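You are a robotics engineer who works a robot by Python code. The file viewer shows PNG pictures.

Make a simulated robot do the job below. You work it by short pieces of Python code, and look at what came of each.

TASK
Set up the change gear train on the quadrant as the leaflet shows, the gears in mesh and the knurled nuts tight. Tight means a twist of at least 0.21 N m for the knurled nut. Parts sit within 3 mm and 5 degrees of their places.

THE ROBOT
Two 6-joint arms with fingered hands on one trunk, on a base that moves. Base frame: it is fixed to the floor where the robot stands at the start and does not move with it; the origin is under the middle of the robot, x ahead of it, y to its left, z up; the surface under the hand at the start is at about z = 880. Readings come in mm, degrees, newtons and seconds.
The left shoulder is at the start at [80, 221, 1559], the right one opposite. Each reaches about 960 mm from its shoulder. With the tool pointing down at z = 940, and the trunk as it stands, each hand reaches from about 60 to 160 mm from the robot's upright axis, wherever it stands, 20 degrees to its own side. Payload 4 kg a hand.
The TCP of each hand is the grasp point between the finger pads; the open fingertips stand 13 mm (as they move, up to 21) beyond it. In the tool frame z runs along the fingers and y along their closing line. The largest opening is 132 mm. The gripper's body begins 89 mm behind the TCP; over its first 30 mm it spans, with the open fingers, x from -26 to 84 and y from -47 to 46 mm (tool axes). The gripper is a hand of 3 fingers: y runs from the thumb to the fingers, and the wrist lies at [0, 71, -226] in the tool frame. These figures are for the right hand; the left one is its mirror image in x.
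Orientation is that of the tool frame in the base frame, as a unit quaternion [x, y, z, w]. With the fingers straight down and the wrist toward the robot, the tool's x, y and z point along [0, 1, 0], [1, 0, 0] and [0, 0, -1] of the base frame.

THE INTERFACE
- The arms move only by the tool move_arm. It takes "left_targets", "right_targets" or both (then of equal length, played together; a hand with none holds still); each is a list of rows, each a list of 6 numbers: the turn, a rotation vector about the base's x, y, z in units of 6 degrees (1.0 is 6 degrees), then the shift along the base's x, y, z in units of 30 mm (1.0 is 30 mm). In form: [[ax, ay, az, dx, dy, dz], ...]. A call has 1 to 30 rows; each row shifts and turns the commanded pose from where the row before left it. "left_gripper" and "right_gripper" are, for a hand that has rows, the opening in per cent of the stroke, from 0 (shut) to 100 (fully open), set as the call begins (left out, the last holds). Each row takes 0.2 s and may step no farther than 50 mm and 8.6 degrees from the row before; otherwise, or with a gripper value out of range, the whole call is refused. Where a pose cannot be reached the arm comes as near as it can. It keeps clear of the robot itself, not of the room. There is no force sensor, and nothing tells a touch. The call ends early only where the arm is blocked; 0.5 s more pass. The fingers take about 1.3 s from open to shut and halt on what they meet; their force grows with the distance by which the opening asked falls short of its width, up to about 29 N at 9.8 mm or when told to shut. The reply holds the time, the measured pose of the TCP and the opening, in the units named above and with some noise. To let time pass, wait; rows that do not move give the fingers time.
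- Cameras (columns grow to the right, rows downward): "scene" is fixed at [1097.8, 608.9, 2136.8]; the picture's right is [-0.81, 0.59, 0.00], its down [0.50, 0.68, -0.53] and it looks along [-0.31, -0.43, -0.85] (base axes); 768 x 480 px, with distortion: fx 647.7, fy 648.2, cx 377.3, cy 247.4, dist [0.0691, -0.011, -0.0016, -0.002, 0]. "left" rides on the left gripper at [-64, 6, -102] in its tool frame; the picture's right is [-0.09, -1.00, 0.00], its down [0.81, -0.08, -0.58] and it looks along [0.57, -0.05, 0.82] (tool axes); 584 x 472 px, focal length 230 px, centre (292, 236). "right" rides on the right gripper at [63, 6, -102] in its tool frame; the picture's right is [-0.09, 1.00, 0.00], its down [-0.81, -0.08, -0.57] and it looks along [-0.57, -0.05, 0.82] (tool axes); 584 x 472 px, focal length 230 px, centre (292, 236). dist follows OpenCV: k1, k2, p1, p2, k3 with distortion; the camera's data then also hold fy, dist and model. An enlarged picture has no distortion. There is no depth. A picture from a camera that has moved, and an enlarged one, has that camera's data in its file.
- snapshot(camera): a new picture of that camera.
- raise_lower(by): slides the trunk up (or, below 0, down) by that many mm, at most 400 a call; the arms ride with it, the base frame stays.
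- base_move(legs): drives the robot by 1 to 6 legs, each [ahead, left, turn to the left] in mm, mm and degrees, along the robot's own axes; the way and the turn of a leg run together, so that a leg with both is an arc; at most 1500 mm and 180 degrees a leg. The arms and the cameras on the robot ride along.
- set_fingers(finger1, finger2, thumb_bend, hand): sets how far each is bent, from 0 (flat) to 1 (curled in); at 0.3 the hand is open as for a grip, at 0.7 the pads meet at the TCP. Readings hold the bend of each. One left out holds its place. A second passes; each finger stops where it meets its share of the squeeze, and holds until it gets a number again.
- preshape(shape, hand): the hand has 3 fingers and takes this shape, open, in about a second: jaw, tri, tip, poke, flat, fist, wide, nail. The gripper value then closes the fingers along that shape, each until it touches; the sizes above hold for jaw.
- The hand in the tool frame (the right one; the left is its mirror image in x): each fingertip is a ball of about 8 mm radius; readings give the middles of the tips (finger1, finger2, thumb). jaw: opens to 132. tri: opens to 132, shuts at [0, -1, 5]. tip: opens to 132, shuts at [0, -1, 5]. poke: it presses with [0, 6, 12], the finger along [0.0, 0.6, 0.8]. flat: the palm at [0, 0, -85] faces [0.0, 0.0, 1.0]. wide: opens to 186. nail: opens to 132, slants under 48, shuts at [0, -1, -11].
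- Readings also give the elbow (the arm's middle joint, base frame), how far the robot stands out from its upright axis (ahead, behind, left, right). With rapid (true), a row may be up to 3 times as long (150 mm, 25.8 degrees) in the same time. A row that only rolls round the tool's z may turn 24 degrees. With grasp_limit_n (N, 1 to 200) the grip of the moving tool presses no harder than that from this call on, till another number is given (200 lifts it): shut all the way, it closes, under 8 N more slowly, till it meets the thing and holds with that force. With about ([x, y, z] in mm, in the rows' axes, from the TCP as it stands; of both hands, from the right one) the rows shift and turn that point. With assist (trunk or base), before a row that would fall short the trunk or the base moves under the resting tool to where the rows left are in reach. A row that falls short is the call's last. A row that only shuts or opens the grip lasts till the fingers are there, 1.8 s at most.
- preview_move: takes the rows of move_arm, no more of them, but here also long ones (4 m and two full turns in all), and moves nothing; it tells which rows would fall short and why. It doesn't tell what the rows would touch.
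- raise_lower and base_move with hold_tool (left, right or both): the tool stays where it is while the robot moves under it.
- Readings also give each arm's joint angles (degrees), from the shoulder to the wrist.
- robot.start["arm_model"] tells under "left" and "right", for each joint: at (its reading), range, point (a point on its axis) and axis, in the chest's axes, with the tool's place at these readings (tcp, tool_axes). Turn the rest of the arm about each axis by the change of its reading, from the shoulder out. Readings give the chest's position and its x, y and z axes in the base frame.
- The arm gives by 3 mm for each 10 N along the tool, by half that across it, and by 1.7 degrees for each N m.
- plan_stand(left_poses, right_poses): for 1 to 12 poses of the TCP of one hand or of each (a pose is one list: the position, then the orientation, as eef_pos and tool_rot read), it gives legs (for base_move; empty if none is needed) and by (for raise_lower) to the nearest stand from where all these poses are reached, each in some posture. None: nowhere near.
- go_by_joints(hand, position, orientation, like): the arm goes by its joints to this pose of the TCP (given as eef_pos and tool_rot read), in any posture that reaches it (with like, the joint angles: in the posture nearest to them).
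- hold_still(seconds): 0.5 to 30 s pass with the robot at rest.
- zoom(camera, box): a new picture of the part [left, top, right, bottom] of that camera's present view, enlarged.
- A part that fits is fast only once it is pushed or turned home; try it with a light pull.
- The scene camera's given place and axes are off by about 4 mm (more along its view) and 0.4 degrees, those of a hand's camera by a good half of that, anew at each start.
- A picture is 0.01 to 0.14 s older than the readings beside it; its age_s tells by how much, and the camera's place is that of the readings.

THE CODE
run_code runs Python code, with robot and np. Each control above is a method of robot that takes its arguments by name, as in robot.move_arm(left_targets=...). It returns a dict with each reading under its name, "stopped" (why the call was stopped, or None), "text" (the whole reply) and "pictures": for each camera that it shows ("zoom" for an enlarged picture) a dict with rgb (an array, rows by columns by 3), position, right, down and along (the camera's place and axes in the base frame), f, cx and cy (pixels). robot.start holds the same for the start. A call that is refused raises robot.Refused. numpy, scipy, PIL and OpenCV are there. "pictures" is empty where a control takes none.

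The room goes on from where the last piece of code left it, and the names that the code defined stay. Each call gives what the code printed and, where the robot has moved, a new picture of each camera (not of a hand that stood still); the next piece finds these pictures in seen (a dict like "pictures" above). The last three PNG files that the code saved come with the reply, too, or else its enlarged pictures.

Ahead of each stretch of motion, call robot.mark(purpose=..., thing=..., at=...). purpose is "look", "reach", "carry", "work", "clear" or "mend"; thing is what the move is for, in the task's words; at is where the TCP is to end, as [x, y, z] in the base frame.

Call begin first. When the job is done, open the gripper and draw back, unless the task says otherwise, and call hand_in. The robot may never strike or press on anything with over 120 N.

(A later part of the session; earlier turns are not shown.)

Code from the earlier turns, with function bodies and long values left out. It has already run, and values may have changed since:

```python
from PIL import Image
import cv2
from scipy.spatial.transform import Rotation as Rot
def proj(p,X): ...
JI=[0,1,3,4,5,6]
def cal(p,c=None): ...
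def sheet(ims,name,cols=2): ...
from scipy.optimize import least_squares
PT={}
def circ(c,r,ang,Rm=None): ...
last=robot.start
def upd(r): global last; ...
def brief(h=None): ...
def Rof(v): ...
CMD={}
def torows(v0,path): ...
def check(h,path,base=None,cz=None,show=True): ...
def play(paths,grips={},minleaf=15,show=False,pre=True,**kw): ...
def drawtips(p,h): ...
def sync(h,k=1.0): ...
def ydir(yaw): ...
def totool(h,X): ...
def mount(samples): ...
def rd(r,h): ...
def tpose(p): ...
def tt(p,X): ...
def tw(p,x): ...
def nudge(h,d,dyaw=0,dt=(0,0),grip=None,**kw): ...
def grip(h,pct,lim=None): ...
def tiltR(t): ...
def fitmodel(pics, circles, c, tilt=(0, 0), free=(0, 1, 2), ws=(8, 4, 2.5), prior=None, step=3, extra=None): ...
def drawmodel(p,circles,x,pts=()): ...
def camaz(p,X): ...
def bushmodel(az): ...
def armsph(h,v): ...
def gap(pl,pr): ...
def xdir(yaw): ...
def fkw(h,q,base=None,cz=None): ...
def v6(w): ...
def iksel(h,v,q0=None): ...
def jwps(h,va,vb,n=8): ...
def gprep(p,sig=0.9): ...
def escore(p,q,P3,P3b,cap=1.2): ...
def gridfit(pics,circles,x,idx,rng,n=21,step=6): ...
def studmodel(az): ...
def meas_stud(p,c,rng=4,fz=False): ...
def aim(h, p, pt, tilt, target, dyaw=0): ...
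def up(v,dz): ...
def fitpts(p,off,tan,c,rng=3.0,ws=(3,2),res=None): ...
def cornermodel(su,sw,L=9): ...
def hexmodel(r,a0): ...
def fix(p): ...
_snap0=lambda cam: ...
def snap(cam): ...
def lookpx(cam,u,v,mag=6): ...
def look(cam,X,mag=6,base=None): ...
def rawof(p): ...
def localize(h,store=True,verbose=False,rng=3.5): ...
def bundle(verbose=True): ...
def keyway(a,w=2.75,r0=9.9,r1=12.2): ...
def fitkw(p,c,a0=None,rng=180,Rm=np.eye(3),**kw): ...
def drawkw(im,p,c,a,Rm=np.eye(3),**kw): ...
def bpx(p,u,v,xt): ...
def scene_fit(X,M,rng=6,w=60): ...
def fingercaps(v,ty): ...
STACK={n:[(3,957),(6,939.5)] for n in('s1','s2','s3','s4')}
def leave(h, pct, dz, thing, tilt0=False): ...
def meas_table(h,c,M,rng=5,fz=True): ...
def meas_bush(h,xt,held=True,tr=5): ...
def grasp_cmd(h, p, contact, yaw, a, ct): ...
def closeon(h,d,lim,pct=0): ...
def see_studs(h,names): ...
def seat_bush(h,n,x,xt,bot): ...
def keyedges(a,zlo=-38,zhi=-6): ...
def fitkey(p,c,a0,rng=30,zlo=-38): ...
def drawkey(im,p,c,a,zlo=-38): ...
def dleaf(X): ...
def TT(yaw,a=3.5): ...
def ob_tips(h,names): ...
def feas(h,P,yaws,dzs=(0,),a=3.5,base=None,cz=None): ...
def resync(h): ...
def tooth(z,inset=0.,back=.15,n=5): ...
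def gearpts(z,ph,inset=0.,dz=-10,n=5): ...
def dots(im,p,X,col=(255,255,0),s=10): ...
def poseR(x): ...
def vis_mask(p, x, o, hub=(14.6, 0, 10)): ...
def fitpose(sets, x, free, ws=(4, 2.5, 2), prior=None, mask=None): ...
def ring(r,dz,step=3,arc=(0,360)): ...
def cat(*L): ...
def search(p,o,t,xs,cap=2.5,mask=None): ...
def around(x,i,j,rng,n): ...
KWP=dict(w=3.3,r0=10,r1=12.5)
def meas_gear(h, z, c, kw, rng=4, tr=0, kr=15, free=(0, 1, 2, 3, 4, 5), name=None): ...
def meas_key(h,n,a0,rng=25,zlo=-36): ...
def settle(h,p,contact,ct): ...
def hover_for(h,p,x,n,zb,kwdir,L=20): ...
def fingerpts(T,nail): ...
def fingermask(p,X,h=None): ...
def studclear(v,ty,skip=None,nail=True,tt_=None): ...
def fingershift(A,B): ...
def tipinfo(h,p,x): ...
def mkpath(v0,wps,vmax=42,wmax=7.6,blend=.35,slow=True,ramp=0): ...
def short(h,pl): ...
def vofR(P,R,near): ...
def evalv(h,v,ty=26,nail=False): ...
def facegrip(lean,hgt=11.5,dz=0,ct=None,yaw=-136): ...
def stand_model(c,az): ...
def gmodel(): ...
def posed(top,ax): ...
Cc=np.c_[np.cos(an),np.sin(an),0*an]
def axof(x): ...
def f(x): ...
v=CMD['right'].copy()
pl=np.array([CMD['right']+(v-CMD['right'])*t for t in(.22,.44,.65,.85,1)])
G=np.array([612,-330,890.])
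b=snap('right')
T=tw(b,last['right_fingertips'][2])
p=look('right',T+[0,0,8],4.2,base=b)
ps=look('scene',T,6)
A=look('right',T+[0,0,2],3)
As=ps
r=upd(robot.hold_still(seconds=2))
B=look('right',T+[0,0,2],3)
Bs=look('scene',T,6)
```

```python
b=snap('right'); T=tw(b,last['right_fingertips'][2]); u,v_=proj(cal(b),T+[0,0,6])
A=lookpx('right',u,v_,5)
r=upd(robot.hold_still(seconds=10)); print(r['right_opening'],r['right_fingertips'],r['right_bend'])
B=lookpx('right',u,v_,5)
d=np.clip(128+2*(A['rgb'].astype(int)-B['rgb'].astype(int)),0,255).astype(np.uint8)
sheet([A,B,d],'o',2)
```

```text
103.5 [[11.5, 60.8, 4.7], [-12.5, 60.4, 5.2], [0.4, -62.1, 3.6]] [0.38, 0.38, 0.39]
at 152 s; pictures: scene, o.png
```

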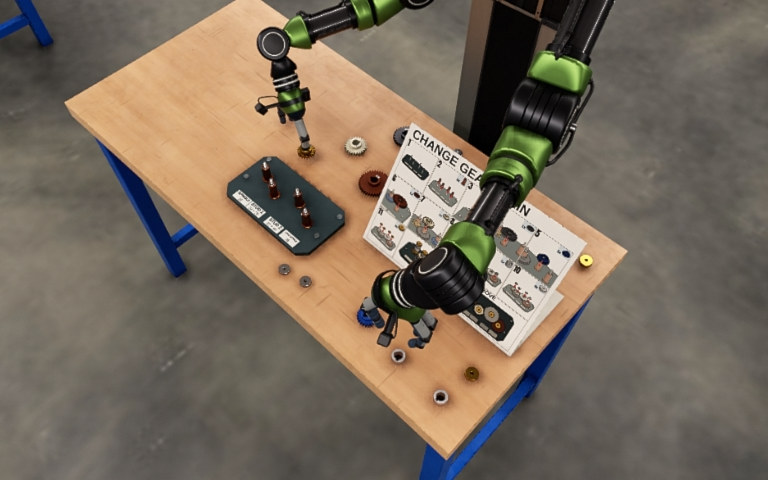

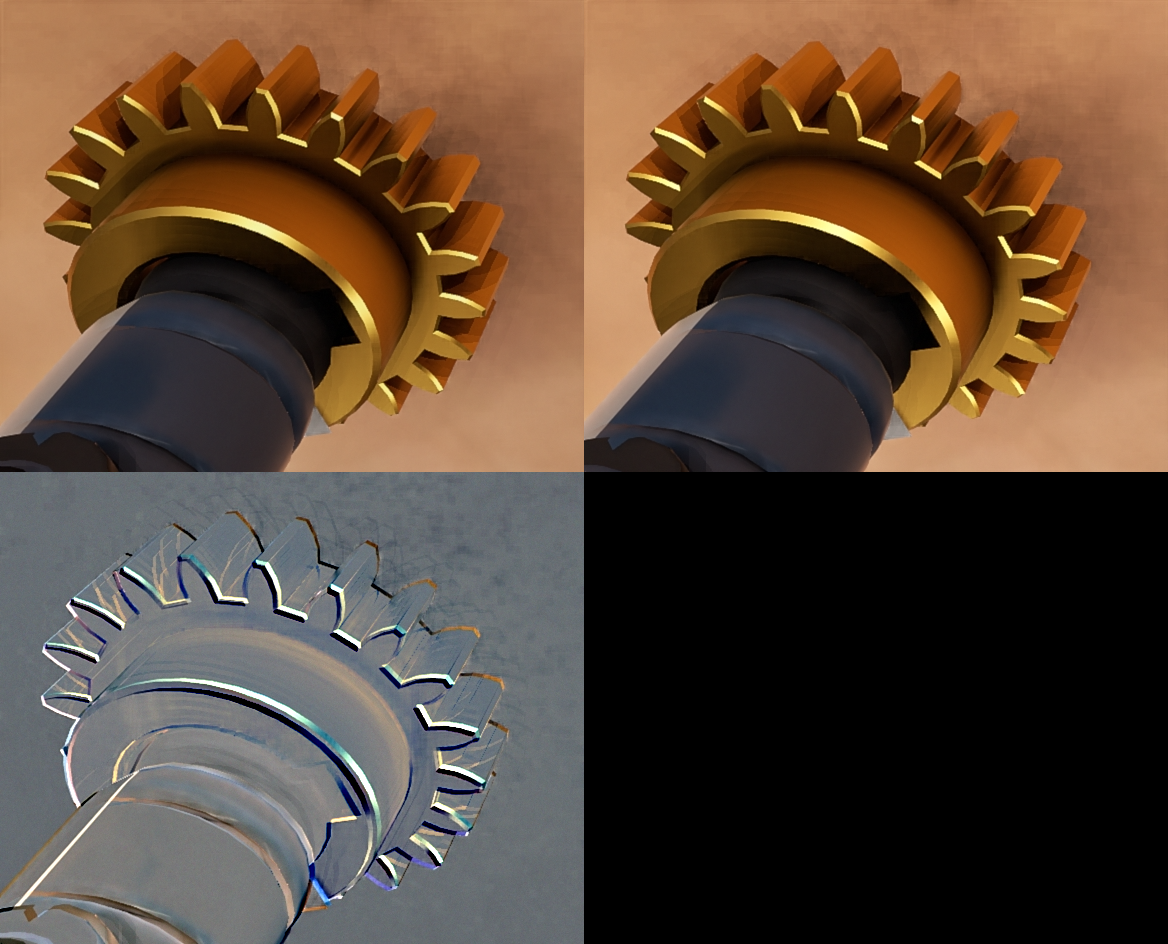

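```python
print(KWP)
p=lookpx('right',u,v_,5); print(p['rgb'].shape)
```

```text
{'w': 3.3, 'r0': 10, 'r1': 12.5}
(472, 584, 3)
at 152 s; pictures: 747_zoom.png
```

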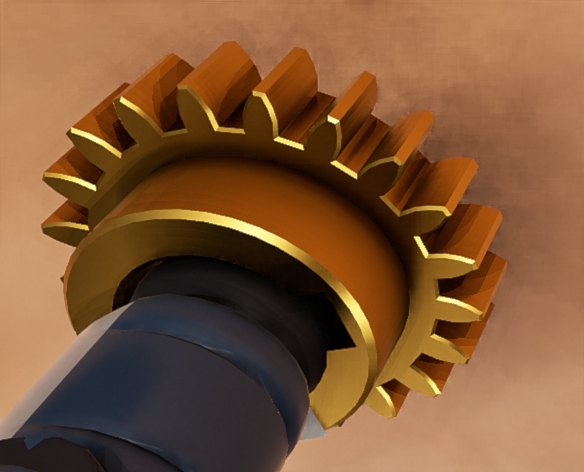

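```python
P,R=tpose(p); q=cal(p)
pts=[(14.2,-.3,[(67,300),(72,265),(95,237),(135,219),(185,213),(235,224),(290,251),(335,289),(365,330),(376,370),(366,405),(340,423)]),
(22,-10,[(43,230),(45,178),(72,132),(120,100),(182,85),(256,90),(333,116),(402,160),(454,209),(481,262),(484,313),(467,357),(438,391),(394,414)]),
(22,-20,[(170,54),(230,42),(301,48),(368,72),(428,111),(472,159),(499,210),(505,258)])]
def f(x):
    Rr=Rot.align_vectors([axof(x)],[[0,0,1]])[0].as_matrix(); out=[]
    for r_,z,uv in pts:
        U=proj(q,tw(p,x[:3])+(r_*Cc+[0,0,z])@Rr.T)
        out+=[np.linalg.norm(U-np.array(w),axis=1).min() for w in uv]
    return np.array(out)
s=least_squares(f,[-1,-70,-14,65,0.1],diff_step=.01,x_scale=[1,1,1,3,3]); s=least_squares(f,s.x+.01,loss='soft_l1'); xg=s.x; print(xg,np.round(s.fun,1))
top=tw(p,xg[:3]); ax=axof(xg); print(top,ax,'lowest',posed(top,ax)[:,2].min())
GT=(xg[:3].copy(),R.T@ax); print(GT)
d=np.array(last['right_fingertips'][2])-GT[0]; print('axial %.1f radial %.1f'%(d@GT[1],np.linalg.norm(d-(d@GT[1])*GT[1])))
# keyway: outer corners seen at (332,290) and (357,347)
def onplane(p,u,v,c,n):
    q=cal(p); d=np.array(q['along'])+(u-q['cx'])/q['f']*np.array(q['right'])+(v-q['cy'])/q['f']*np.array(q['down']); o=np.array(q['position']); return o+d*((c-o)@n)/(d@n)
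k=(onplane(p,331,292,top,ax)+onplane(p,356,347,top,ax))/2-top; print('keyway',k,np.linalg.norm(k),np.degrees(np.arctan2(k[1],k[0])))
ps=look('scene',top,6)
sheet([cv2.resize(dots(p['rgb'].copy(),p,posed(top,ax),(0,255,0)),None,fx=1.5,fy=1.5),cv2.resize(dots(ps['rgb'].copy(),ps,posed(top,ax),(0,255,0))[60:420,200:560],None,fx=2,fy=2)],'o',2)
```

```text
[ -1.42 -63.56 -16.73  90.04  -0.08] [1.7 0.9 0.5 1.1 1.1 1.  3.8 5.5 2.7 2.7 6.6 2.6 0.4 0.9 1.2 0.6 2.8 3.8 3.8 3.5 7.6 7.1 2.6 2.3 2.2 2.3 1.  0.6 0.3 0.8 1.2 2.1 1.2 1.5]
[ 612.2  -325.96  917.64] [-0. -0.  1.] lowest 897.5659629656064
(array([ -1.42, -63.56, -16.73]), array([-0.,  0., -1.]))
axial -20.3 radial 2.3
keyway [ -1.38 -12.44  -0.04] 12.511626362450372 -96.32185173272988
at 152 s; pictures: o.png
```

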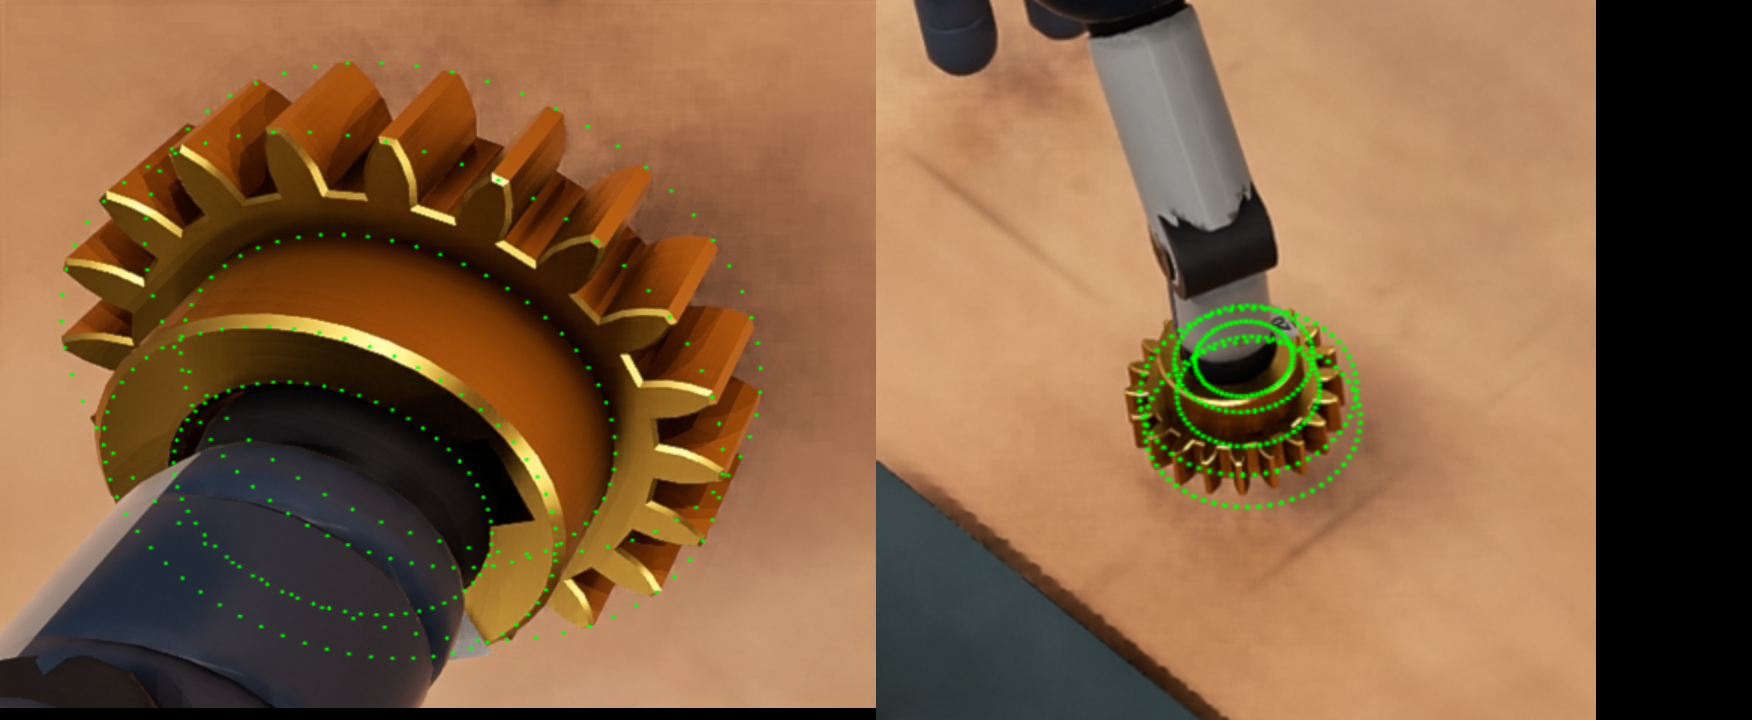

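```python
def azv(a): return np.array([np.cos(np.radians(a)),np.sin(np.radians(a)),0])
def pinpose(c,az,tilt,back=0):
    L=np.array([-12,43,0.]);L/=np.linalg.norm(L); c_=np.array([0,0,1.]); c_-=L*(c_@L); c_/=np.linalg.norm(c_); A=np.c_[L,c_,np.cross(L,c_)]
    a=azv(az); cw=-np.cos(np.radians(tilt))*np.array([0,0,1.])-np.sin(np.radians(tilt))*azv(az-90); R=np.c_[a,cw,np.cross(a,cw)]@A.T
    return vofR(np.array(c)-R@[-6.4,1.1,4.6]-back*cw,R,az)
Gc=np.array([612.5,-326,916.5])
for az in(150,160,170,185):
  for tl in(30,38):
    for dz in(0,-18):
        v=pinpose(Gc+[0,0,dz],az,tl); print(az,tl,dz,v.round(1),evalv('left',v),gap([v],[CMD['right']]))
```

```text
150 30 0 [ 613.5 -329.8  923.4  165.6  -26.    15. ] ([-47.0, 23.0, 51.0, 21.0, -36.0, -165.0], 7, 'leaf 23 fingers 187 low 907') [-2]
150 30 -18 [ 613.5 -329.8  905.4  165.6  -26.    15. ] ([-47.0, 25.0, 45.0, -157.0, 32.0, 12.0], 7, 'leaf 20 fingers 187 low 889') [10]
150 38 0 [ 614.  -328.9  923.7  165.6  -32.9   19. ] ([-44.0, 25.0, 46.0, -143.0, 36.0, 4.0], 21, 'leaf 4 fingers 178 low 907') [-1]
150 38 -18 [ 614.  -328.9  905.7  165.6  -32.9   19. ] ([-44.0, 27.0, 39.0, -139.0, 32.0, -2.0], 25, 'leaf 3 fingers 178 low 889') [11]
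160 30 0 [ 614.2 -329.6  923.4  175.6  -28.2   10.3] ([-49.0, 20.0, 56.0, 8.0, -35.0, -145.0], 27, 'leaf 29 fingers 187 low 907') [-4]
160 30 -18 [ 614.2 -329.6  905.4  175.6  -28.2   10.3] ([-49.0, 22.0, 51.0, 9.0, -31.0, -147.0], 25, 'leaf 26 fingers 187 low 889') [9]
160 38 0 [ 614.5 -328.6  923.7  175.6  -35.7   13. ] ([-45.0, 20.0, 53.0, 24.0, -32.0, -157.0], 15, 'leaf 8 fingers 177 low 907') [-2]
160 38 -18 [ 614.5 -328.6  905.7  175.6  -35.7   13. ] ([-45.0, 22.0, 47.0, 27.0, -29.0, -160.0], 12, 'leaf 6 fingers 177 low 889') [10]
170 30 0 [ 614.8 -329.2  923.4  185.6  -29.5    5.2] ([-51.0, 18.0, 60.0, -5.0, -36.0, -125.0], 47, 'leaf 34 fingers 190 low 907') [-5]
170 30 -18 [ 614.8 -329.2  905.4  185.6  -29.5    5.2] ([-51.0, 19.0, 54.0, -6.0, -32.0, -125.0], 47, 'leaf 34 fingers 190 low 889') [7]
170 38 0 [ 614.9 -328.2  923.7  185.6  -37.4    6.6] ([-47.0, 17.0, 59.0, 8.0, -31.0, -134.0], 38, 'leaf 10 fingers 179 low 907') [-4]
170 38 -18 [ 614.9 -328.2  905.7  185.6  -37.4    6.6] ([-47.0, 18.0, 53.0, 10.0, -27.0, -136.0], 36, 'leaf 10 fingers 179 low 889') [9]
185 30 0 [ 615.5 -328.5  923.4  200.6  -29.9   -2.6] ([-54.0, 16.0, 63.0, -23.0, -42.0, -98.0], 53, 'leaf 49 fingers 197 low 907') [-8]
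185 30 -18 [ 615.5 -328.5  905.4  200.6  -29.9   -2.6] ([-54.0, 17.0, 58.0, -25.0, -38.0, -95.0], 53, 'leaf 48 fingers 197 low 889') [3]
185 38 0 [ 615.4 -327.5  923.7  200.6  -37.9   -3.3] ([-51.0, 13.0, 64.0, -16.0, -34.0, -100.0], 56, 'leaf 26 fingers 185 low 907') [-6]
185 38 -18 [ 615.4 -327.5  905.7  200.6  -37.9   -3.3] ([-51.0, 14.0, 59.0, -18.0, -30.0, -98.0], 56, 'leaf 26 fingers 185 low 889') [7]
at 152 s; pictures: none, as the robot has not moved
```

```python
b=snap('right'); P,R=tpose(b)
j1=tt(b,onplane(b,96,299,tw(b,[10,0,0]),R[:,0])); print('thumb j1',j1)
def handsph(h,v,tips,thumbj=None):
    S,r=fingerpts(tips,False); sx=1 if h=='right' else -1
    if thumbj is not None:
        S=S[:54];r=r[:54]; pts=[np.array(tips[2])]+[np.array(j,float) for j in thumbj]; X=[];rr=[]
        for a,b_,q_ in zip(pts[:-1],pts[1:],(9,13,13)):
            for k in np.linspace(0,1,9): X.append(a*(1-k)+b_*k); rr.append(q_)
        S=np.r_[S,X]; r=np.r_[r,rr]
    E=[((0,y,-108),26) for y in(-20,0,20)]+[((0,0,-135),46),((0,10,-160),42),((0,35,-190),45),((0,71,-226),66),((sx*68,6,-108),24),((sx*45,6,-125),14)]
    S=np.r_[S,[e[0] for e in E]]; r=np.r_[r,[e[1] for e in E]]
    return np.array(v[:3])+S@Rof(v).T,r
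TJ=[[0,-64,-17],[0,j1[1],j1[2]],[0,-38,-95]]
vR=np.r_[P,CMD['right'][3:]]
def hgap(vl,vr,ty=22):
    A,ra=handsph('left',vl,[[-12,ty,5],[12,ty,5],[0,-ty,4]]); B,rb=handsph('right',vr,last['right_fingertips'],TJ)
    D=np.linalg.norm(A[:,None]-B[None],axis=2)-ra[:,None]-rb[None]
    return 'all %.0f'%D.min(),'Lbody %.0f'%D[81:].min(),'body-body %.0f'%D[81:,81:].min(),'Lfing-Rbody %.0f'%D[:81,81:].min()
for az in(170,178):
  for tl in(28,32,36):
    v=pinpose(Gc,az,tl); w=pinpose(Gc-[0,0,18],az,tl); print(az,tl,evalv('left',v)[2],hgap(v,vR),hgap(w,up(vR,22)))
```

```text
thumb j1 [ 10.   -62.41 -53.13]
170 28 leaf 40 fingers 193 low 907 ('all 1', 'Lbody 32', 'body-body 32', 'Lfing-Rbody 26') ('all 10', 'Lbody 16', 'body-body 32', 'Lfing-Rbody 40')
170 32 leaf 27 fingers 187 low 907 ('all 1', 'Lbody 40', 'body-body 41', 'Lfing-Rbody 30') ('all 9', 'Lbody 20', 'body-body 41', 'Lfing-Rbody 47')
170 36 leaf 15 fingers 181 low 907 ('all 1', 'Lbody 44', 'body-body 49', 'Lfing-Rbody 33') ('all 7', 'Lbody 25', 'body-body 50', 'Lfing-Rbody 52')
178 28 leaf 47 fingers 196 low 907 ('all 1', 'Lbody 32', 'body-body 32', 'Lfing-Rbody 22') ('all 9', 'Lbody 16', 'body-body 32', 'Lfing-Rbody 38')
178 32 leaf 34 fingers 190 low 907 ('all 1', 'Lbody 39', 'body-body 40', 'Lfing-Rbody 26') ('all 8', 'Lbody 20', 'body-body 41', 'Lfing-Rbody 44')
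178 36 leaf 22 fingers 184 low 907 ('all 1', 'Lbody 43', 'body-body 49', 'Lfing-Rbody 30') ('all 7', 'Lbody 25', 'body-body 50', 'Lfing-Rbody 50')
at 152 s; pictures: none, as the robot has not moved
```

```python
vpre=pinpose(Gc,175,30,back=50); print(vpre)
def studgap(h,v,ty=30):
    A,ra=handsph(h,v,[[-12,ty,5],[12,ty,5],[0,-ty,4]]); m=999
    for n,L in STACK.items():
        d=np.linalg.norm(A[:,:2]-PT[n][:2],axis=1)
        for R_,zt in L: m=min(m,(np.hypot(np.maximum(d-R_,0),np.maximum(A[:,2]-zt,0))-ra).min())
    return round(float(m))
pl=mkpath(CMD['left'],[[750,10,1125,140,0,0],[680,-200,1075,172,-14,0],[630,-275,1010,187,-27,2],vpre],vmax=45)
o=check('left',pl,show=False)
for (v,q_,m,c) in o: print(v.round(0),q_[JI].round(0),'m%.0f leaf %.0f'%(m,c),'stud',studgap('left',v),hgap(v,vR,31)[0],gap([v],[CMD['right']]))
print(robot.preview_move(left_targets=torows(CMD['left'],np.r_[pl,mkpath(vpre,[pinpose(Gc,175,30),pinpose(Gc-[0,0,18],175,30)],vmax=15)]))['text'])
```

```text
[ 617.21 -304.11  966.72  190.59  -29.89    2.61]
[ 786.  236. 1120.  122.    0.    0.] [  8.  42.  57.  40. -91. 102.] m24 leaf 105 stud 390 all 564 [375]
[ 779.  194. 1121.  125.    0.    0.] [  4.  37.  66.  38. -90. 110.] m25 leaf 83 stud 354 all 526 [365]
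[ 773.  151. 1122.  129.    0.    0.] [ -0.  33.  73.  36. -88. 118.] m27 leaf 69 stud 319 all 489 [355]
[ 766.  108. 1123.  132.    0.    0.] [ -4.  29.  79.  34. -86. 125.] m29 leaf 62 stud 285 all 453 [337]
[ 758.   65. 1123.  136.   -0.    0.] [ -9.  27.  83.  30. -83. 133.] m32 leaf 57 stud 252 all 416 [323]
[ 750.   23. 1121.  140.   -1.    0.] [-13.  24.  87.  27. -80. 141.] m31 leaf 56 stud 220 all 377 [310]
[ 739.  -19. 1116.  145.   -2.    0.] [-18.  22.  90.  23. -76. 150.] m22 leaf 55 stud 189 all 340 [297]
[ 727.  -60. 1108.  151.   -5.    0.] [-22.  19.  91.  19. -72. 160.] m12 leaf 56 stud 161 all 297 [282]
[ 713. -100. 1099.  157.   -7.    0.] [-27.  17.  92.  14. -68. 171.] m1 leaf 59 stud 137 all 250 [253]
[ 700. -140. 1089.  163.  -10.    0.] [ -32.   16.   92.    8.  -65. -178.] m-6 leaf 62 stud 121 all 203 [208]
[ 686. -180. 1079.  169.  -13.    0.] [ -36.   15.   92.    3.  -63. -165.] m7 leaf 63 stud 112 all 157 [163]
[ 669. -215. 1061.  175.  -17.    0.] [ -40.   14.   90.   -1.  -60. -154.] m18 leaf 65 stud 92 all 114 [121]
[ 651. -243. 1037.  181.  -22.    1.] [ -43.   13.   87.   -3.  -57. -143.] m29 leaf 47 stud 78 all 78 [85]
[ 633. -271. 1012.  186.  -26.    2.] [ -46.   12.   84.   -5.  -53. -133.] m39 leaf 33 stud 74 all 44 [52]
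[ 621. -296.  979.  190.  -29.    2.] [ -48.   12.   77.   -7.  -48. -125.] m47 leaf 25 stud 64 all 12 [21]
[ 617. -304.  967.  191.  -30.    3.] [ -49.   13.   74.   -8.  -46. -122.] m50 leaf 25 stud 59 all 5 [9]
left hand would fall short: row 10, 11, 12, 13, 14, 15, 16 (row 10: joint 6 at its end (1 is at the shoulder); short by 33.0 mm and 5.0 degrees; another posture of the arm reaches the last pose; with assist the robot looks for a place from which the rows are in reach)
left fingertips at the last pose, as now bent (base frame): [[580.0, -325.0, 901.0], [585.0, -346.0, 912.0], [646.0, -326.0, 899.0]]
at 152 s; pictures: scene
```

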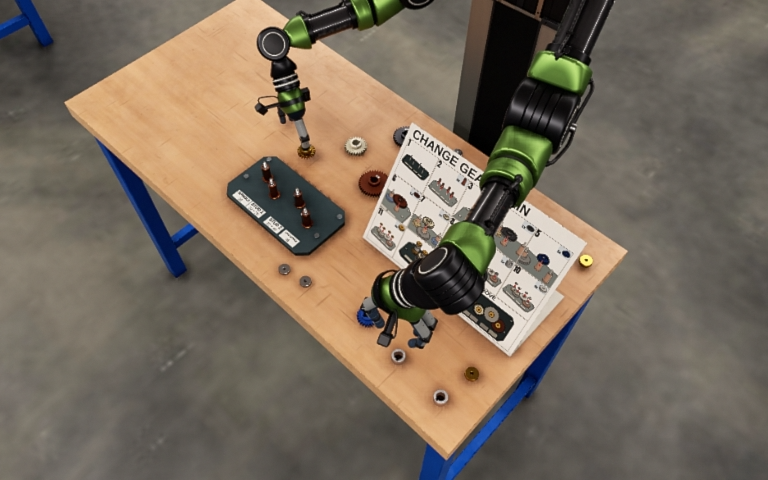

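```python
vpre=pinpose(Gc,175,30,back=50); vpre[3]-=360
vm=np.array([685,-225,1060,-160,-12,0.])
W=jwps('left',CMD['left'],vm,10)
pl=mkpath(CMD['left'],W+[[632,-280,1005,-167,-26,2],vpre],vmax=45,wmax=8.2)
o=check('left',pl,show=False)
for (v,q_,m,c) in o: print(v.round(0),q_[JI].round(0),'m%.0f leaf %.0f'%(m,c),'stud',studgap('left',v),hgap(v,vR,31)[0],gap([v],[CMD['right']]))
print(len(pl))
```

```text
[ 797.  256. 1119.  117.    2.   -2.] [  9.  45.  51.  39. -91.  94.] m24 leaf 120 stud 405 all 580 [379]
[ 809.  248. 1116.  110.    5.   -6.] [  7.  44.  52.  38. -90.  87.] m25 leaf 116 stud 396 all 572 [376]
[ 822.  240. 1114.  104.    8.  -10.] [  5.  44.  53.  36. -90.  81.] m25 leaf 113 stud 387 all 562 [373]
[ 834.  231. 1113.   97.   10.  -14.] [  4.  43.  54.  34. -89.  74.] m26 leaf 109 stud 377 all 551 [370]
[ 845.  219. 1113.   91.   12.  -19.] [  2.  42.  54.  33. -89.  68.] m26 leaf 106 stud 366 all 539 [366]
[ 856.  207. 1114.   84.   13.  -23.] [  1.  42.  55.  31. -89.  62.] m26 leaf 102 stud 354 all 529 [363]
[ 867.  194. 1115.   77.   14.  -28.] [ -1.  41.  56.  29. -88.  55.] m27 leaf 99 stud 344 all 518 [360]
[ 876.  179. 1116.   70.   13.  -32.] [ -2.  40.  57.  27. -88.  49.] m27 leaf 96 stud 333 all 507 [358]
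[ 884.  163. 1119.   63.   12.  -36.] [ -4.  40.  58.  26. -87.  44.] m28 leaf 93 stud 322 all 497 [355]
[ 892.  147. 1121.   56.   11.  -40.] [ -5.  39.  59.  24. -87.  38.] m28 leaf 90 stud 312 all 486 [352]
[ 898.  130. 1123.   49.    9.  -43.] [ -7.  38.  59.  22. -86.  32.] m29 leaf 88 stud 302 all 476 [349]
[ 903.  112. 1125.   42.    7.  -46.] [ -8.  38.  60.  21. -86.  27.] m29 leaf 85 stud 292 all 465 [344]
[ 906.   94. 1127.   35.    4.  -49.] [ -9.  37.  61.  19. -86.  21.] m29 leaf 83 stud 282 all 454 [339]
[ 908.   75. 1129.   28.    1.  -51.] [-11.  37.  62.  18. -85.  16.] m30 leaf 81 stud 273 all 440 [334]
[ 910.   57. 1131.   21.   -2.  -53.] [-12.  36.  62.  16. -85.  11.] m30 leaf 79 stud 264 all 421 [329]
[ 910.   39. 1132.   13.   -6.  -55.] [-13.  35.  63.  14. -84.   6.] m31 leaf 77 stud 255 all 404 [324]
[ 908.   20. 1133.    6.   -9.  -55.] [-14.  35.  64.  13. -84.   1.] m31 leaf 75 stud 246 all 387 [320]
[ 906.    2. 1133.   -1.  -13.  -55.] [-16.  34.  65.  12. -84.  -4.] m31 leaf 73 stud 238 all 371 [316]
[ 903.  -16. 1134.   -8.  -17.  -55.] [-17.  34.  65.  10. -83.  -9.] m32 leaf 71 stud 229 all 355 [311]
[ 900.  -34. 1133.  -15.  -20.  -55.] [-18.  33.  66.   9. -83. -14.] m32 leaf 69 stud 221 all 340 [307]
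[ 894.  -51. 1132.  -23.  -24.  -54.] [-19.  33.  67.   7. -82. -19.] m33 leaf 67 stud 214 all 325 [303]
[ 888.  -68. 1131.  -30.  -27.  -52.] [-21.  32.  67.   6. -82. -24.] m33 leaf 66 stud 206 all 312 [299]
[ 881.  -84. 1129.  -37.  -30.  -50.] [-22.  32.  68.   4. -82. -29.] m33 leaf 64 stud 198 all 299 [296]
[ 873. -100. 1128.  -44.  -33.  -48.] [-23.  31.  69.   3. -81. -34.] m34 leaf 63 stud 189 all 286 [287]
[ 865. -115. 1125.  -51.  -36.  -45.] [-24.  31.  70.   1. -80. -38.] m35 leaf 62 stud 181 all 275 [276]
[ 855. -130. 1122.  -59.  -38.  -42.] [-25.  30.  70.  -0. -80. -43.] m35 leaf 61 stud 172 all 264 [265]
[ 845. -143. 1119.  -66.  -39.  -38.] [-27.  29.  71.  -2. -80. -48.] m35 leaf 60 stud 164 all 255 [256]
[ 834. -157. 1115.  -73.  -41.  -35.] [-28.  29.  72.  -3. -79. -53.] m36 leaf 59 stud 156 all 246 [247]
[ 823. -169. 1111.  -80.  -41.  -31.] [-29.  28.  72.  -4. -78. -58.] m37 leaf 58 stud 149 all 239 [239]
[ 811. -180. 1106.  -87.  -41.  -28.] [-30.  28.  73.  -6. -78. -64.] m37 leaf 57 stud 142 all 222 [231]
[ 799. -190. 1102.  -95.  -41.  -24.] [-32.  27.  74.  -8. -77. -69.] m38 leaf 57 stud 135 all 203 [213]
[ 786. -199. 1097. -102.  -40.  -20.] [-33.  26.  75.  -9. -77. -74.] m38 leaf 57 stud 129 all 184 [196]
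[ 773. -207. 1092. -109.  -39.  -16.] [-34.  26.  76. -10. -76. -80.] m39 leaf 57 stud 124 all 167 [179]
[ 760. -214. 1086. -116.  -37.  -13.] [-36.  25.  76. -12. -75. -85.] m40 leaf 59 stud 119 all 151 [164]
[ 747. -218. 1081. -123.  -34.  -10.] [-37.  24.  77. -14. -75. -91.] m40 leaf 59 stud 113 all 138 [150]
[ 735. -222. 1076. -130.  -31.   -7.] [-39.  24.  78. -15. -74. -97.] m41 leaf 60 stud 105 all 126 [137]
[ 722. -225. 1072. -137.  -27.   -5.] [ -40.   23.   79.  -17.  -74. -103.] m41 leaf 61 stud 99 all 117 [127]
[ 711. -226. 1068. -143.  -23.   -3.] [ -42.   22.   80.  -18.  -73. -109.] m42 leaf 63 stud 95 all 107 [119]
[ 701. -226. 1065. -150.  -19.   -2.] [ -43.   22.   81.  -20.  -72. -115.] m43 leaf 64 stud 92 all 100 [114]
[ 689. -226. 1061. -157.  -14.   -1.] [ -45.   21.   81.  -21.  -72. -122.] m43 leaf 66 stud 89 all 95 [108]
[ 664. -247. 1038. -163.  -17.    1.] [ -46.   18.   82.  -17.  -66. -124.] m48 leaf 65 stud 72 all 69 [79]
[ 639. -273. 1012. -166.  -24.    2.] [ -47.   14.   82.  -11.  -58. -123.] m49 leaf 47 stud 68 all 40 [49]
[ 622. -296.  979. -169.  -29.    2.] [ -49.   13.   77.   -8.  -49. -122.] m50 leaf 28 stud 64 all 10 [20]
[ 617. -304.  967. -169.  -30.    3.] [ -49.   13.   74.   -8.  -46. -122.] m50 leaf 25 stud 59 all 5 [9]
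44
at 152 s; pictures: none, as the robot has not moved
```

```python
W=[[800,190,1118,60,0,-16],[800,60,1112,-10,-6,-26],[775,-90,1100,-80,-10,-14],[700,-210,1065,-145,-14,-2],[632,-282,1003,-166,-26,2],vpre]
pl=mkpath(CMD['left'],W,vmax=45,wmax=8.3,blend=.5)
o=check('left',pl,show=False)
for (v,q_,m,c) in o[::2]: print(v.round(0),q_[JI].round(0),'m%.0f leaf %.0f'%(m,c),'stud',studgap('left',v),hgap(v,vR,31)[0],gap([v],[CMD['right']]))
print(len(pl)); rows=np.array(torows(CMD['left'],pl)); print(np.linalg.norm(rows[:,:3],axis=1).max()*6,np.linalg.norm(rows[:,3:],axis=1).max()*30)
pp=np.r_[pl[1::2],mkpath(vpre,[pinpose(Gc,175,30)-[0,0,0,360,0,0],pinpose(Gc-[0,0,18],175,30)-[0,0,0,360,0,0]],vmax=15)]
print(robot.preview_move(left_targets=torows(CMD['left'],pp))['text'])
```

```text
[ 791.  255. 1120.  116.    0.   -1.] [  9.  46.  50.  41. -93.  94.] m22 leaf 122 stud 404 all 578 [381]
[ 793.  237. 1119.  100.    0.   -5.] [  8.  45.  50.  42. -99.  80.] m16 leaf 121 stud 382 all 555 [379]
[ 796.  218. 1119.   84.   -0.  -10.] [   6.   45.   51.   40. -105.   66.] m10 leaf 119 stud 362 all 533 [375]
[ 798.  197. 1118.   68.   -0.  -13.] [   4.   44.   52.   36. -110.   53.] m5 leaf 116 stud 343 all 513 [371]
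[ 799.  173. 1117.   52.   -1.  -17.] [   1.   43.   55.   30. -114.   39.] m1 leaf 110 stud 324 all 492 [365]
[ 800.  145. 1116.   36.   -2.  -19.] [  -2.   42.   57.   23. -118.   26.] m-3 leaf 103 stud 305 all 472 [359]
[ 800.  115. 1115.   20.   -3.  -22.] [  -6.   40.   61.   15. -119.   12.] m-4 leaf 95 stud 286 all 452 [351]
[ 799.   84. 1113.    4.   -5.  -23.] [ -10.   38.   64.    6. -120.   -2.] m-5 leaf 87 stud 268 all 413 [337]
[ 796.   52. 1111.  -13.   -6.  -23.] [ -15.   37.   66.   -4. -119.  -15.] m-4 leaf 82 stud 247 all 376 [321]
[ 793.   19. 1109.  -29.   -7.  -22.] [ -19.   36.   68.  -12. -117.  -28.] m-2 leaf 79 stud 223 all 344 [306]
[ 787.  -15. 1106.  -45.   -8.  -20.] [ -24.   35.   68.  -20. -114.  -40.] m1 leaf 78 stud 192 all 318 [292]
[ 781.  -49. 1103.  -61.   -9.  -17.] [ -28.   34.   68.  -26. -110.  -52.] m5 leaf 77 stud 164 all 296 [278]
[ 770.  -82. 1098.  -77.  -10.  -14.] [ -32.   33.   70.  -30. -105.  -64.] m10 leaf 74 stud 142 all 262 [260]
[ 757. -114. 1092.  -93.  -11.  -12.] [ -35.   31.   72.  -33. -100.  -75.] m15 leaf 70 stud 125 all 222 [231]
[ 741. -144. 1084. -109.  -12.   -9.] [-38.  28.  75. -33. -93. -87.] m22 leaf 67 stud 116 all 186 [195]
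[ 723. -174. 1076. -125.  -13.   -6.] [-41.  26.  77. -31. -86. -98.] m29 leaf 67 stud 103 all 153 [162]
[ 701. -205. 1064. -141.  -14.   -3.] [ -43.   23.   80.  -26.  -79. -109.] m36 leaf 66 stud 93 all 114 [128]
[ 664. -249. 1032. -156.  -20.    0.] [ -46.   17.   81.  -18.  -67. -117.] m48 leaf 62 stud 65 all 63 [74]
[ 622. -296.  979. -168.  -29.    2.] [ -49.   13.   77.   -9.  -50. -122.] m50 leaf 29 stud 64 all 10 [19]
38
8.17432941285363 43.827957638020884
left hand would fall short: row 5, 6, 7, 8, 9, 10, 11, 12, 13, 14, 15, 16, 17 (row 5: joint 5 at its end (1 is at the shoulder); short by 7.0 mm and 5.0 degrees; another posture of the arm reaches the last pose; with assist the robot looks for a place from which the rows are in reach)
left fingertips at the last pose, as now bent (base frame): [[580.0, -326.0, 901.0], [585.0, -347.0, 911.0], [646.0, -326.0, 899.0]]
at 152 s; pictures: scene
```

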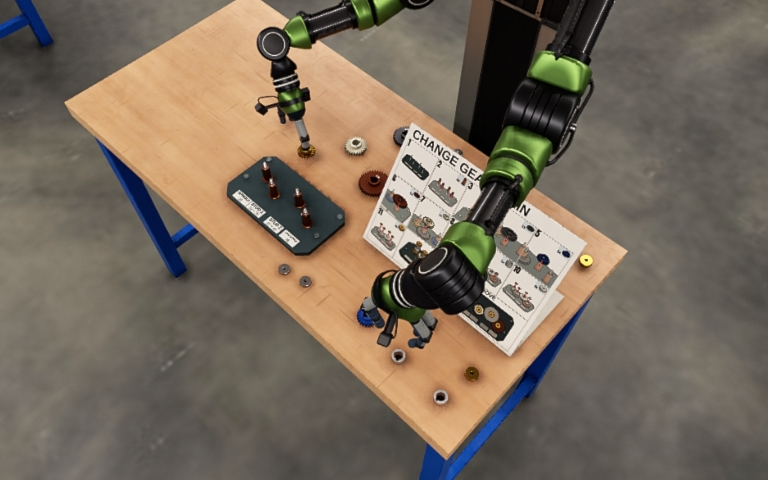

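```python
W=[[812,190,1100,62,0,-22],[822,60,1080,-10,-8,-34],[785,-90,1075,-80,-12,-18],[700,-210,1055,-145,-15,-3],[632,-282,1003,-166,-26,2],vpre]
pl=mkpath(CMD['left'],W,vmax=45,wmax=8.3,blend=.5)
o=check('left',pl,show=False)
print(len(pl),min(m for v,q_,m,c in o),min(c for v,q_,m,c in o),min(studgap('left',v) for v in pl)); print([round(c) for v,q_,m,c in o])
rows=np.array(torows(CMD['left'],pl)); print(np.linalg.norm(rows[:,:3],axis=1).max()*6,np.linalg.norm(rows[:,3:],axis=1).max()*30)
pp=np.r_[pl[1::2],mkpath(vpre,[pinpose(Gc,175,30)-[0,0,0,360,0,0],pinpose(Gc-[0,0,18],175,30)-[0,0,0,360,0,0]],vmax=15)]
print(robot.preview_move(left_targets=torows(CMD['left'],pp))['text'])
```

```text
38 5.622097216152085 24.807406021330024 59
[121, 118, 116, 113, 110, 107, 103, 100, 97, 94, 90, 87, 83, 80, 77, 75, 72, 70, 68, 67, 67, 67, 67, 67, 65, 63, 62, 61, 62, 61, 61, 62, 61, 61, 59, 47, 29, 25]
8.252700168374764 43.83447982503855
every row is in reach
left fingertips at the last pose, as now bent (base frame): [[580.0, -325.0, 901.0], [585.0, -346.0, 911.0], [646.0, -326.0, 899.0]]
at 152 s; pictures: scene
```

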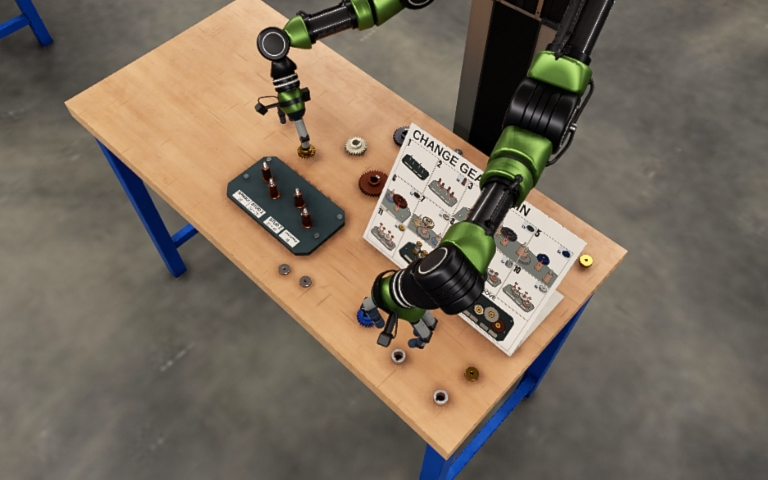

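```python
def pinL(c,back=0): v=pinpose(c,178,28,back); v[3]-=360; return v
vpre=pinL(Gc,58); print(vpre)
W=[[812,190,1100,62,0,-22],[822,60,1080,-10,-8,-34],[785,-90,1075,-80,-12,-18],[700,-210,1055,-143,-15,-3],[632,-280,1008,-163,-24,1],vpre]
pl=mkpath(CMD['left'],W,vmax=45,wmax=8.3,blend=.5); short('left',pl); print([hgap(v,vR,31)[0] for v in pl[-5:]])
robot.mark(purpose='mend',thing='20-tooth gear',at=[float(a) for a in vpre[:3]])
r=play({'left':pl},{'left':34},grasp_limit_n=200)
b=snap('left'); p=look('left',Gc-[0,0,5],4,base=b); sheet([b,p,look('scene',Gc+[0,30,60],3)],'o',2)
```

```text
[ 616.12 -301.9   974.53 -166.41  -27.98    0.98]
38 rows; min margin 6 min leaf 35 gap 13
['all 94', 'all 67', 'all 42', 'all 13', 'all 7']
left t 161.6 cmd [ 616.12 -301.9   974.53 -166.41  -27.98    0.98] err [-3.92 -1.8   2.27 -0.29  0.12 -0.19] open 45.4 cz 1587.5 tips [[-11.6, 30.8, 5.1], [12.4, 30.4, 5.2], [-0.2, -31.0, 3.9]]
at 162 s; pictures: scene, left, o.png
```

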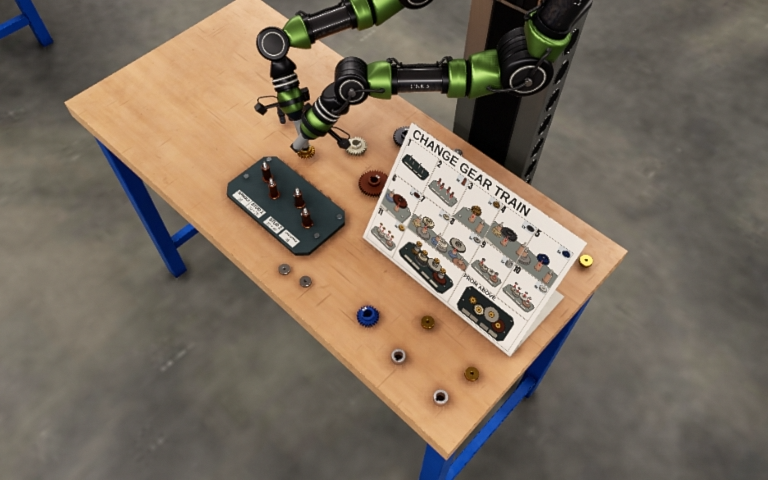

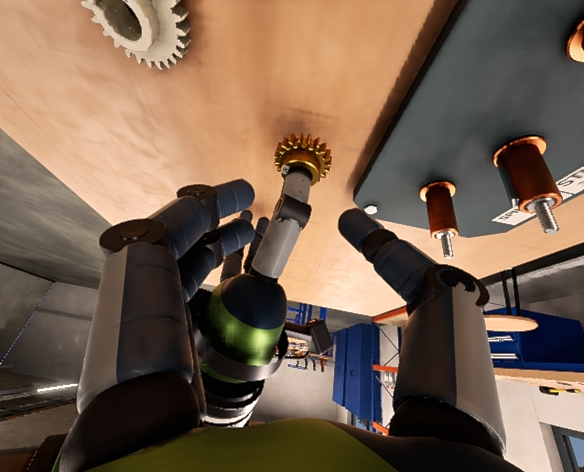

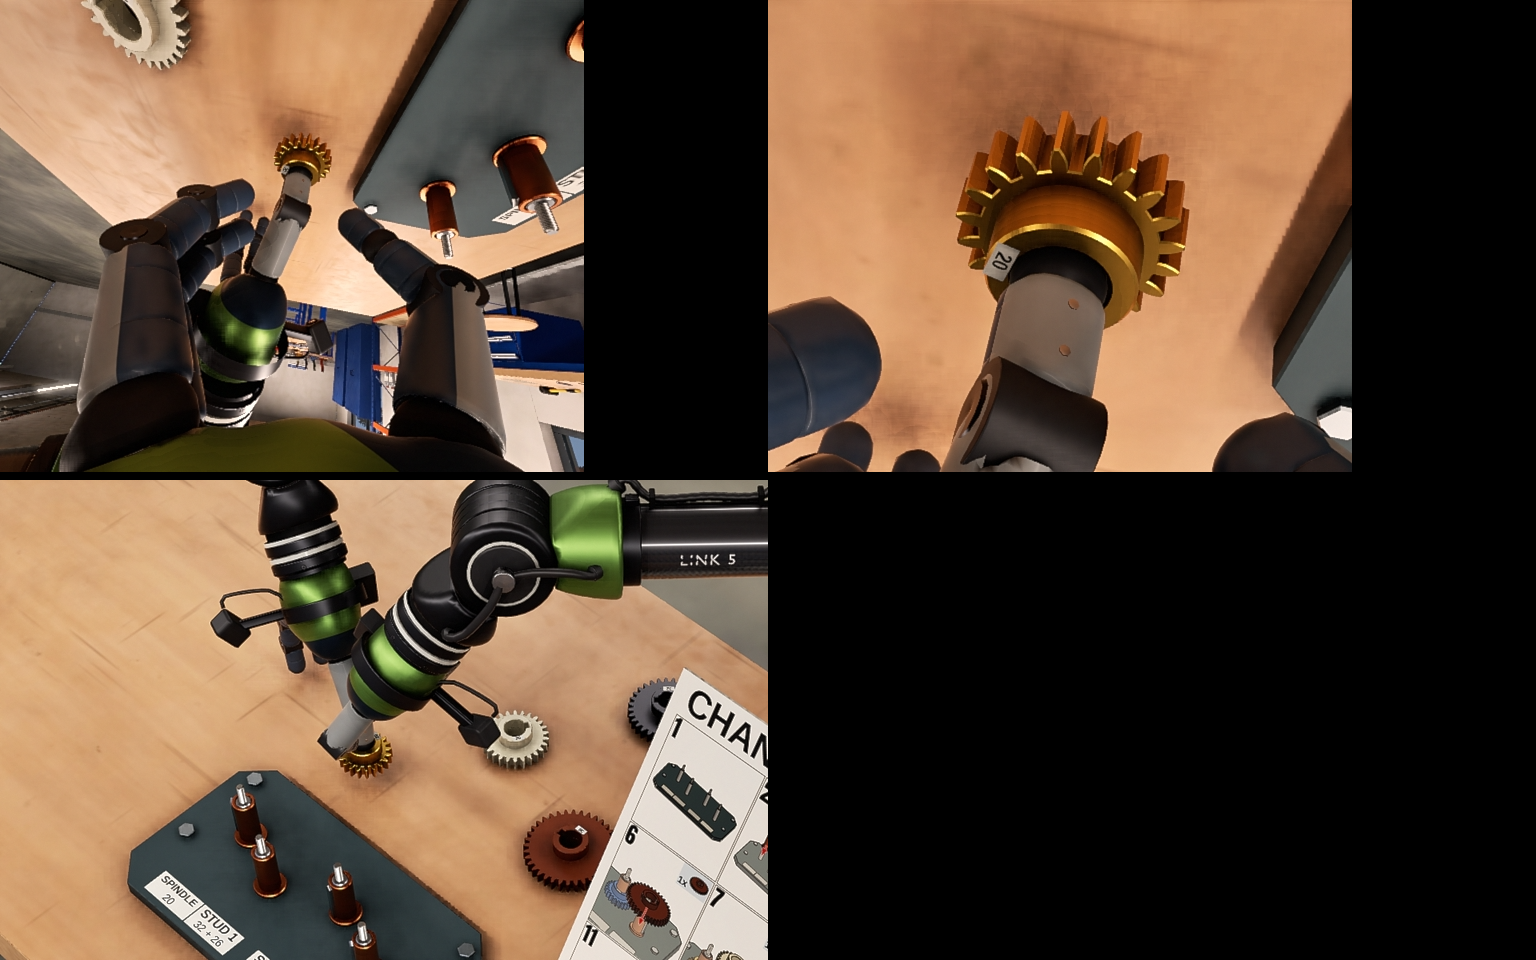

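```python
def fit_near(h,z,c,rng=4,half=100,mag=6,free=(0,1,2,5)):
    b=snap(h); p=look(h,np.array(c)-[0,0,6],mag,base=b); cam=cal(p)['position']-c; a0=np.degrees(np.arctan2(cam[1],cam[0]))
    def near(p,x,o):
        w=o@poseR(x).T; return (abs((np.degrees(np.arctan2(w[:,1],w[:,0]))-a0+180)%360-180)<half)&vis_mask(p,x,o)
    G=gearpts(z,0,0,-10.4); H=ring(13.9,0,6); o,t=cat(G,H); pit=360/z
    g=np.linspace(-rng,rng,9); best=None
    for ph in np.arange(0,pit,pit/9):
        x,s=search(p,o,t,[np.r_[c[0]+a,c[1]+b_,c[2],0,0,ph] for a in g for b_ in g],mask=near)
        if best is None or s.max()>best[0]: best=(s.max(),x)
    x,inf=fitpose([(p,o,t,1)],best[1],free,(7,4,2.5,2),mask=near); print(x,inf,'tool',tt(p,x[:3]),'TCP',tpose(p)[0])
    return x,p,dots(p['rgb'].copy(),p,x[:3]+o@poseR(x).T)
x,p,im=fit_near('left',20,np.array([612.2,-326,917.6]))
Image.fromarray(cv2.resize(im,None,fx=1.6,fy=1.6)).save('o.png')
```

```text
[ 615.67 -331.58  916.4     0.      0.      8.93] 91/0.54 tool [-3.04 -2.68 64.86] TCP [ 614.69 -304.41  975.43]
at 162 s; pictures: o.png
```

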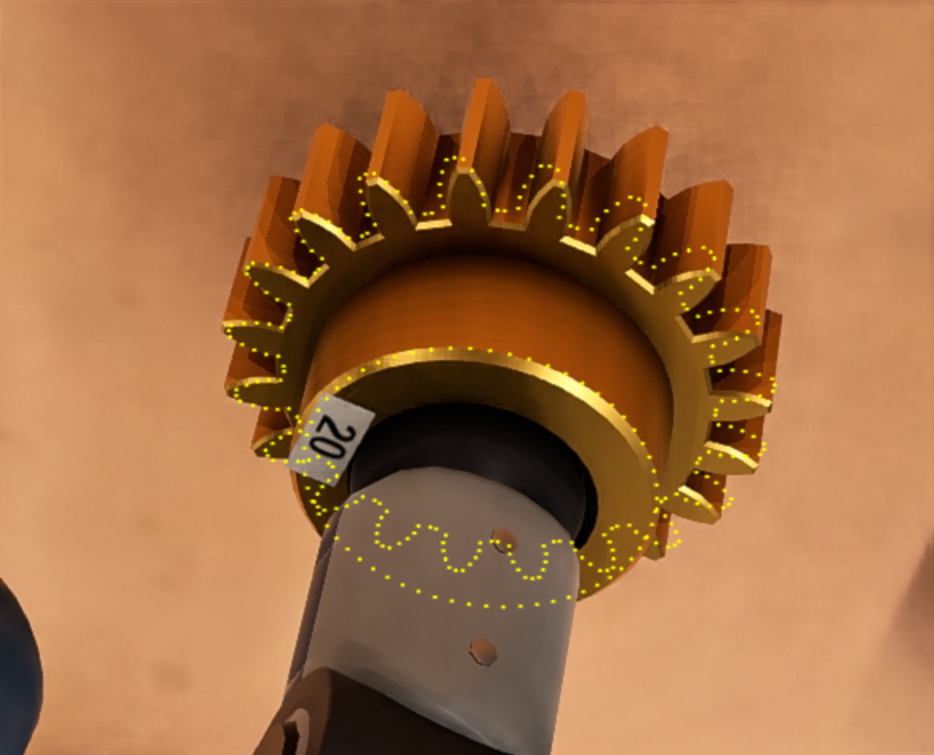

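```python
q=cal(p)
tipsT=np.array([(257,447),(228,388),(226,330),(248,272),(297,220),(371,184),(464,174),(559,188),(648,224),(716,276),(755,339),(769,408),(755,468),(717,518)])/1.6
tipsB=np.array([(247,240),(272,178),(326,125),(397,91),(484,79),(576,92),(661,128),(727,183),(769,246),(780,315)])/1.6
hubT=np.array([(345,391),(400,365),(460,360),(520,369),(570,390),(620,435),(650,490)])/1.6; hubF=np.array([(350,298),(420,261),(480,255),(560,272),(630,325),(668,385)])/1.6
def f(x):
    R_=poseR(x); out=[]
    for uv,r_,z,k0 in((tipsT,21.7,-10,-6),(tipsB,22,-19.6,-4)):
        X=x[:3]+circ([0,0,z],r_,-18.*(np.arange(len(uv))+k0))@R_.T; out+=list((proj(q,X)-uv).ravel())
    for uv,r_,z in((hubT,13.9,0),(hubF,14.5,-10)):
        U=proj(q,x[:3]+(r_*Cc+[0,0,z])@R_.T); out+=[np.linalg.norm(U-w,axis=1).min() for w in uv]
    return np.array(out)
s=least_squares(f,[615,-330,917,0,0,95],loss='soft_l1'); x=s.x; print(x,np.abs(s.fun).round(1)); print('tool',tt(p,x[:3]))
localize('left',store=False); p2=look('left',x[:3]); print(tpose(p2)[0],'gear top (localized)',tw(p2,tt(p,x[:3])))
```

```text
[ 615.41 -331.31  917.67    1.81    0.42  113.72] [0.4 1.7 1.1 1.7 0.1 1.  0.9 1.9 1.9 0.6 2.  1.1 0.1 0.3 0.1 0.2 1.6 0.2 1.8 0.8 0.2 1.1 1.  1.1 1.5 0.9 1.6 0.9 0.5 0.2 1.3 0.2 3.4 0.8 1.6 0.1 0.2 0.2 0.8
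 0.3 1.1 0.  1.5 0.  0.6 1.5 1.3 0.8 1.9 0.3 0.6 1.1 0.7 2.2 0.9 1.8 0.7 0.5 0.6 4.8 2.7]
tool [-2.77 -2.33 63.62]
localize: only []
[ 614.69 -304.41  975.43] gear top (localized) [ 615.41 -331.31  917.67]
at 162 s; pictures: 767_zoom.png, 769_zoom.png
```

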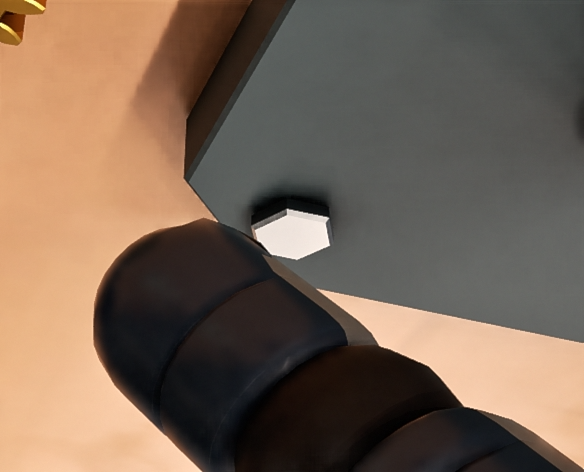

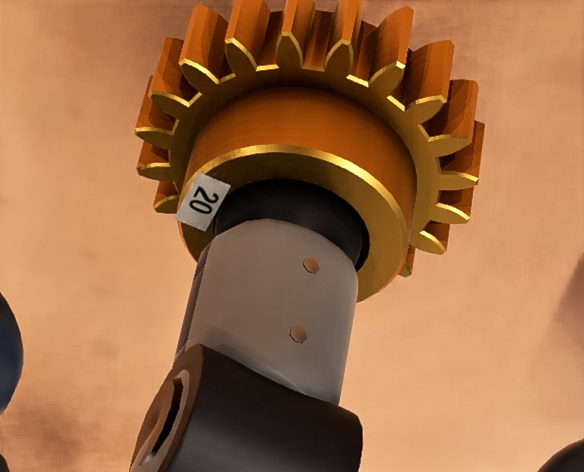

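```python
P,R=tpose(p); off=CMD['left'][:3]-P; c=x[:3]+[0,0,.8]+off
v=pinL(c); print(v)
robot.mark(purpose='mend',thing='20-tooth gear',at=[float(a) for a in v[:3]])
r=play({'left':mkpath(CMD['left'],[v],vmax=16)},{'left':26},pre=False)
b=snap('left'); gt=x[:3].copy(); p=look('left',gt-[0,0,5],3,base=b); br=snap('right'); pr=look('right',np.array([612.2,-326,912.6]),3,base=br)
print([ (tw(b,t)-gt).round(1) for t in last['left_fingertips']])
sheet([p,pr,look('scene',gt+[0,0,15],6)],'o',2)
```

```text
[ 619.51 -331.92  924.38 -166.41  -27.98    0.98]
left t 163.2 cmd [ 619.51 -331.92  924.38 -166.41  -27.98    0.98] err [-0.11  0.42  1.32 -0.29  0.1  -0.03] open 33.8 cz 1587.5 tips [[-11.6, 24.6, 6.1], [12.2, 25.0, 6.7], [1.0, -26.1, 4.7]]
[array([-22.9,  -0.3,   0.6]), array([-17.7, -21.2,  10.8]), array([29.3, -0.3,  1.3])]
at 163 s; pictures: scene, left, o.png
```

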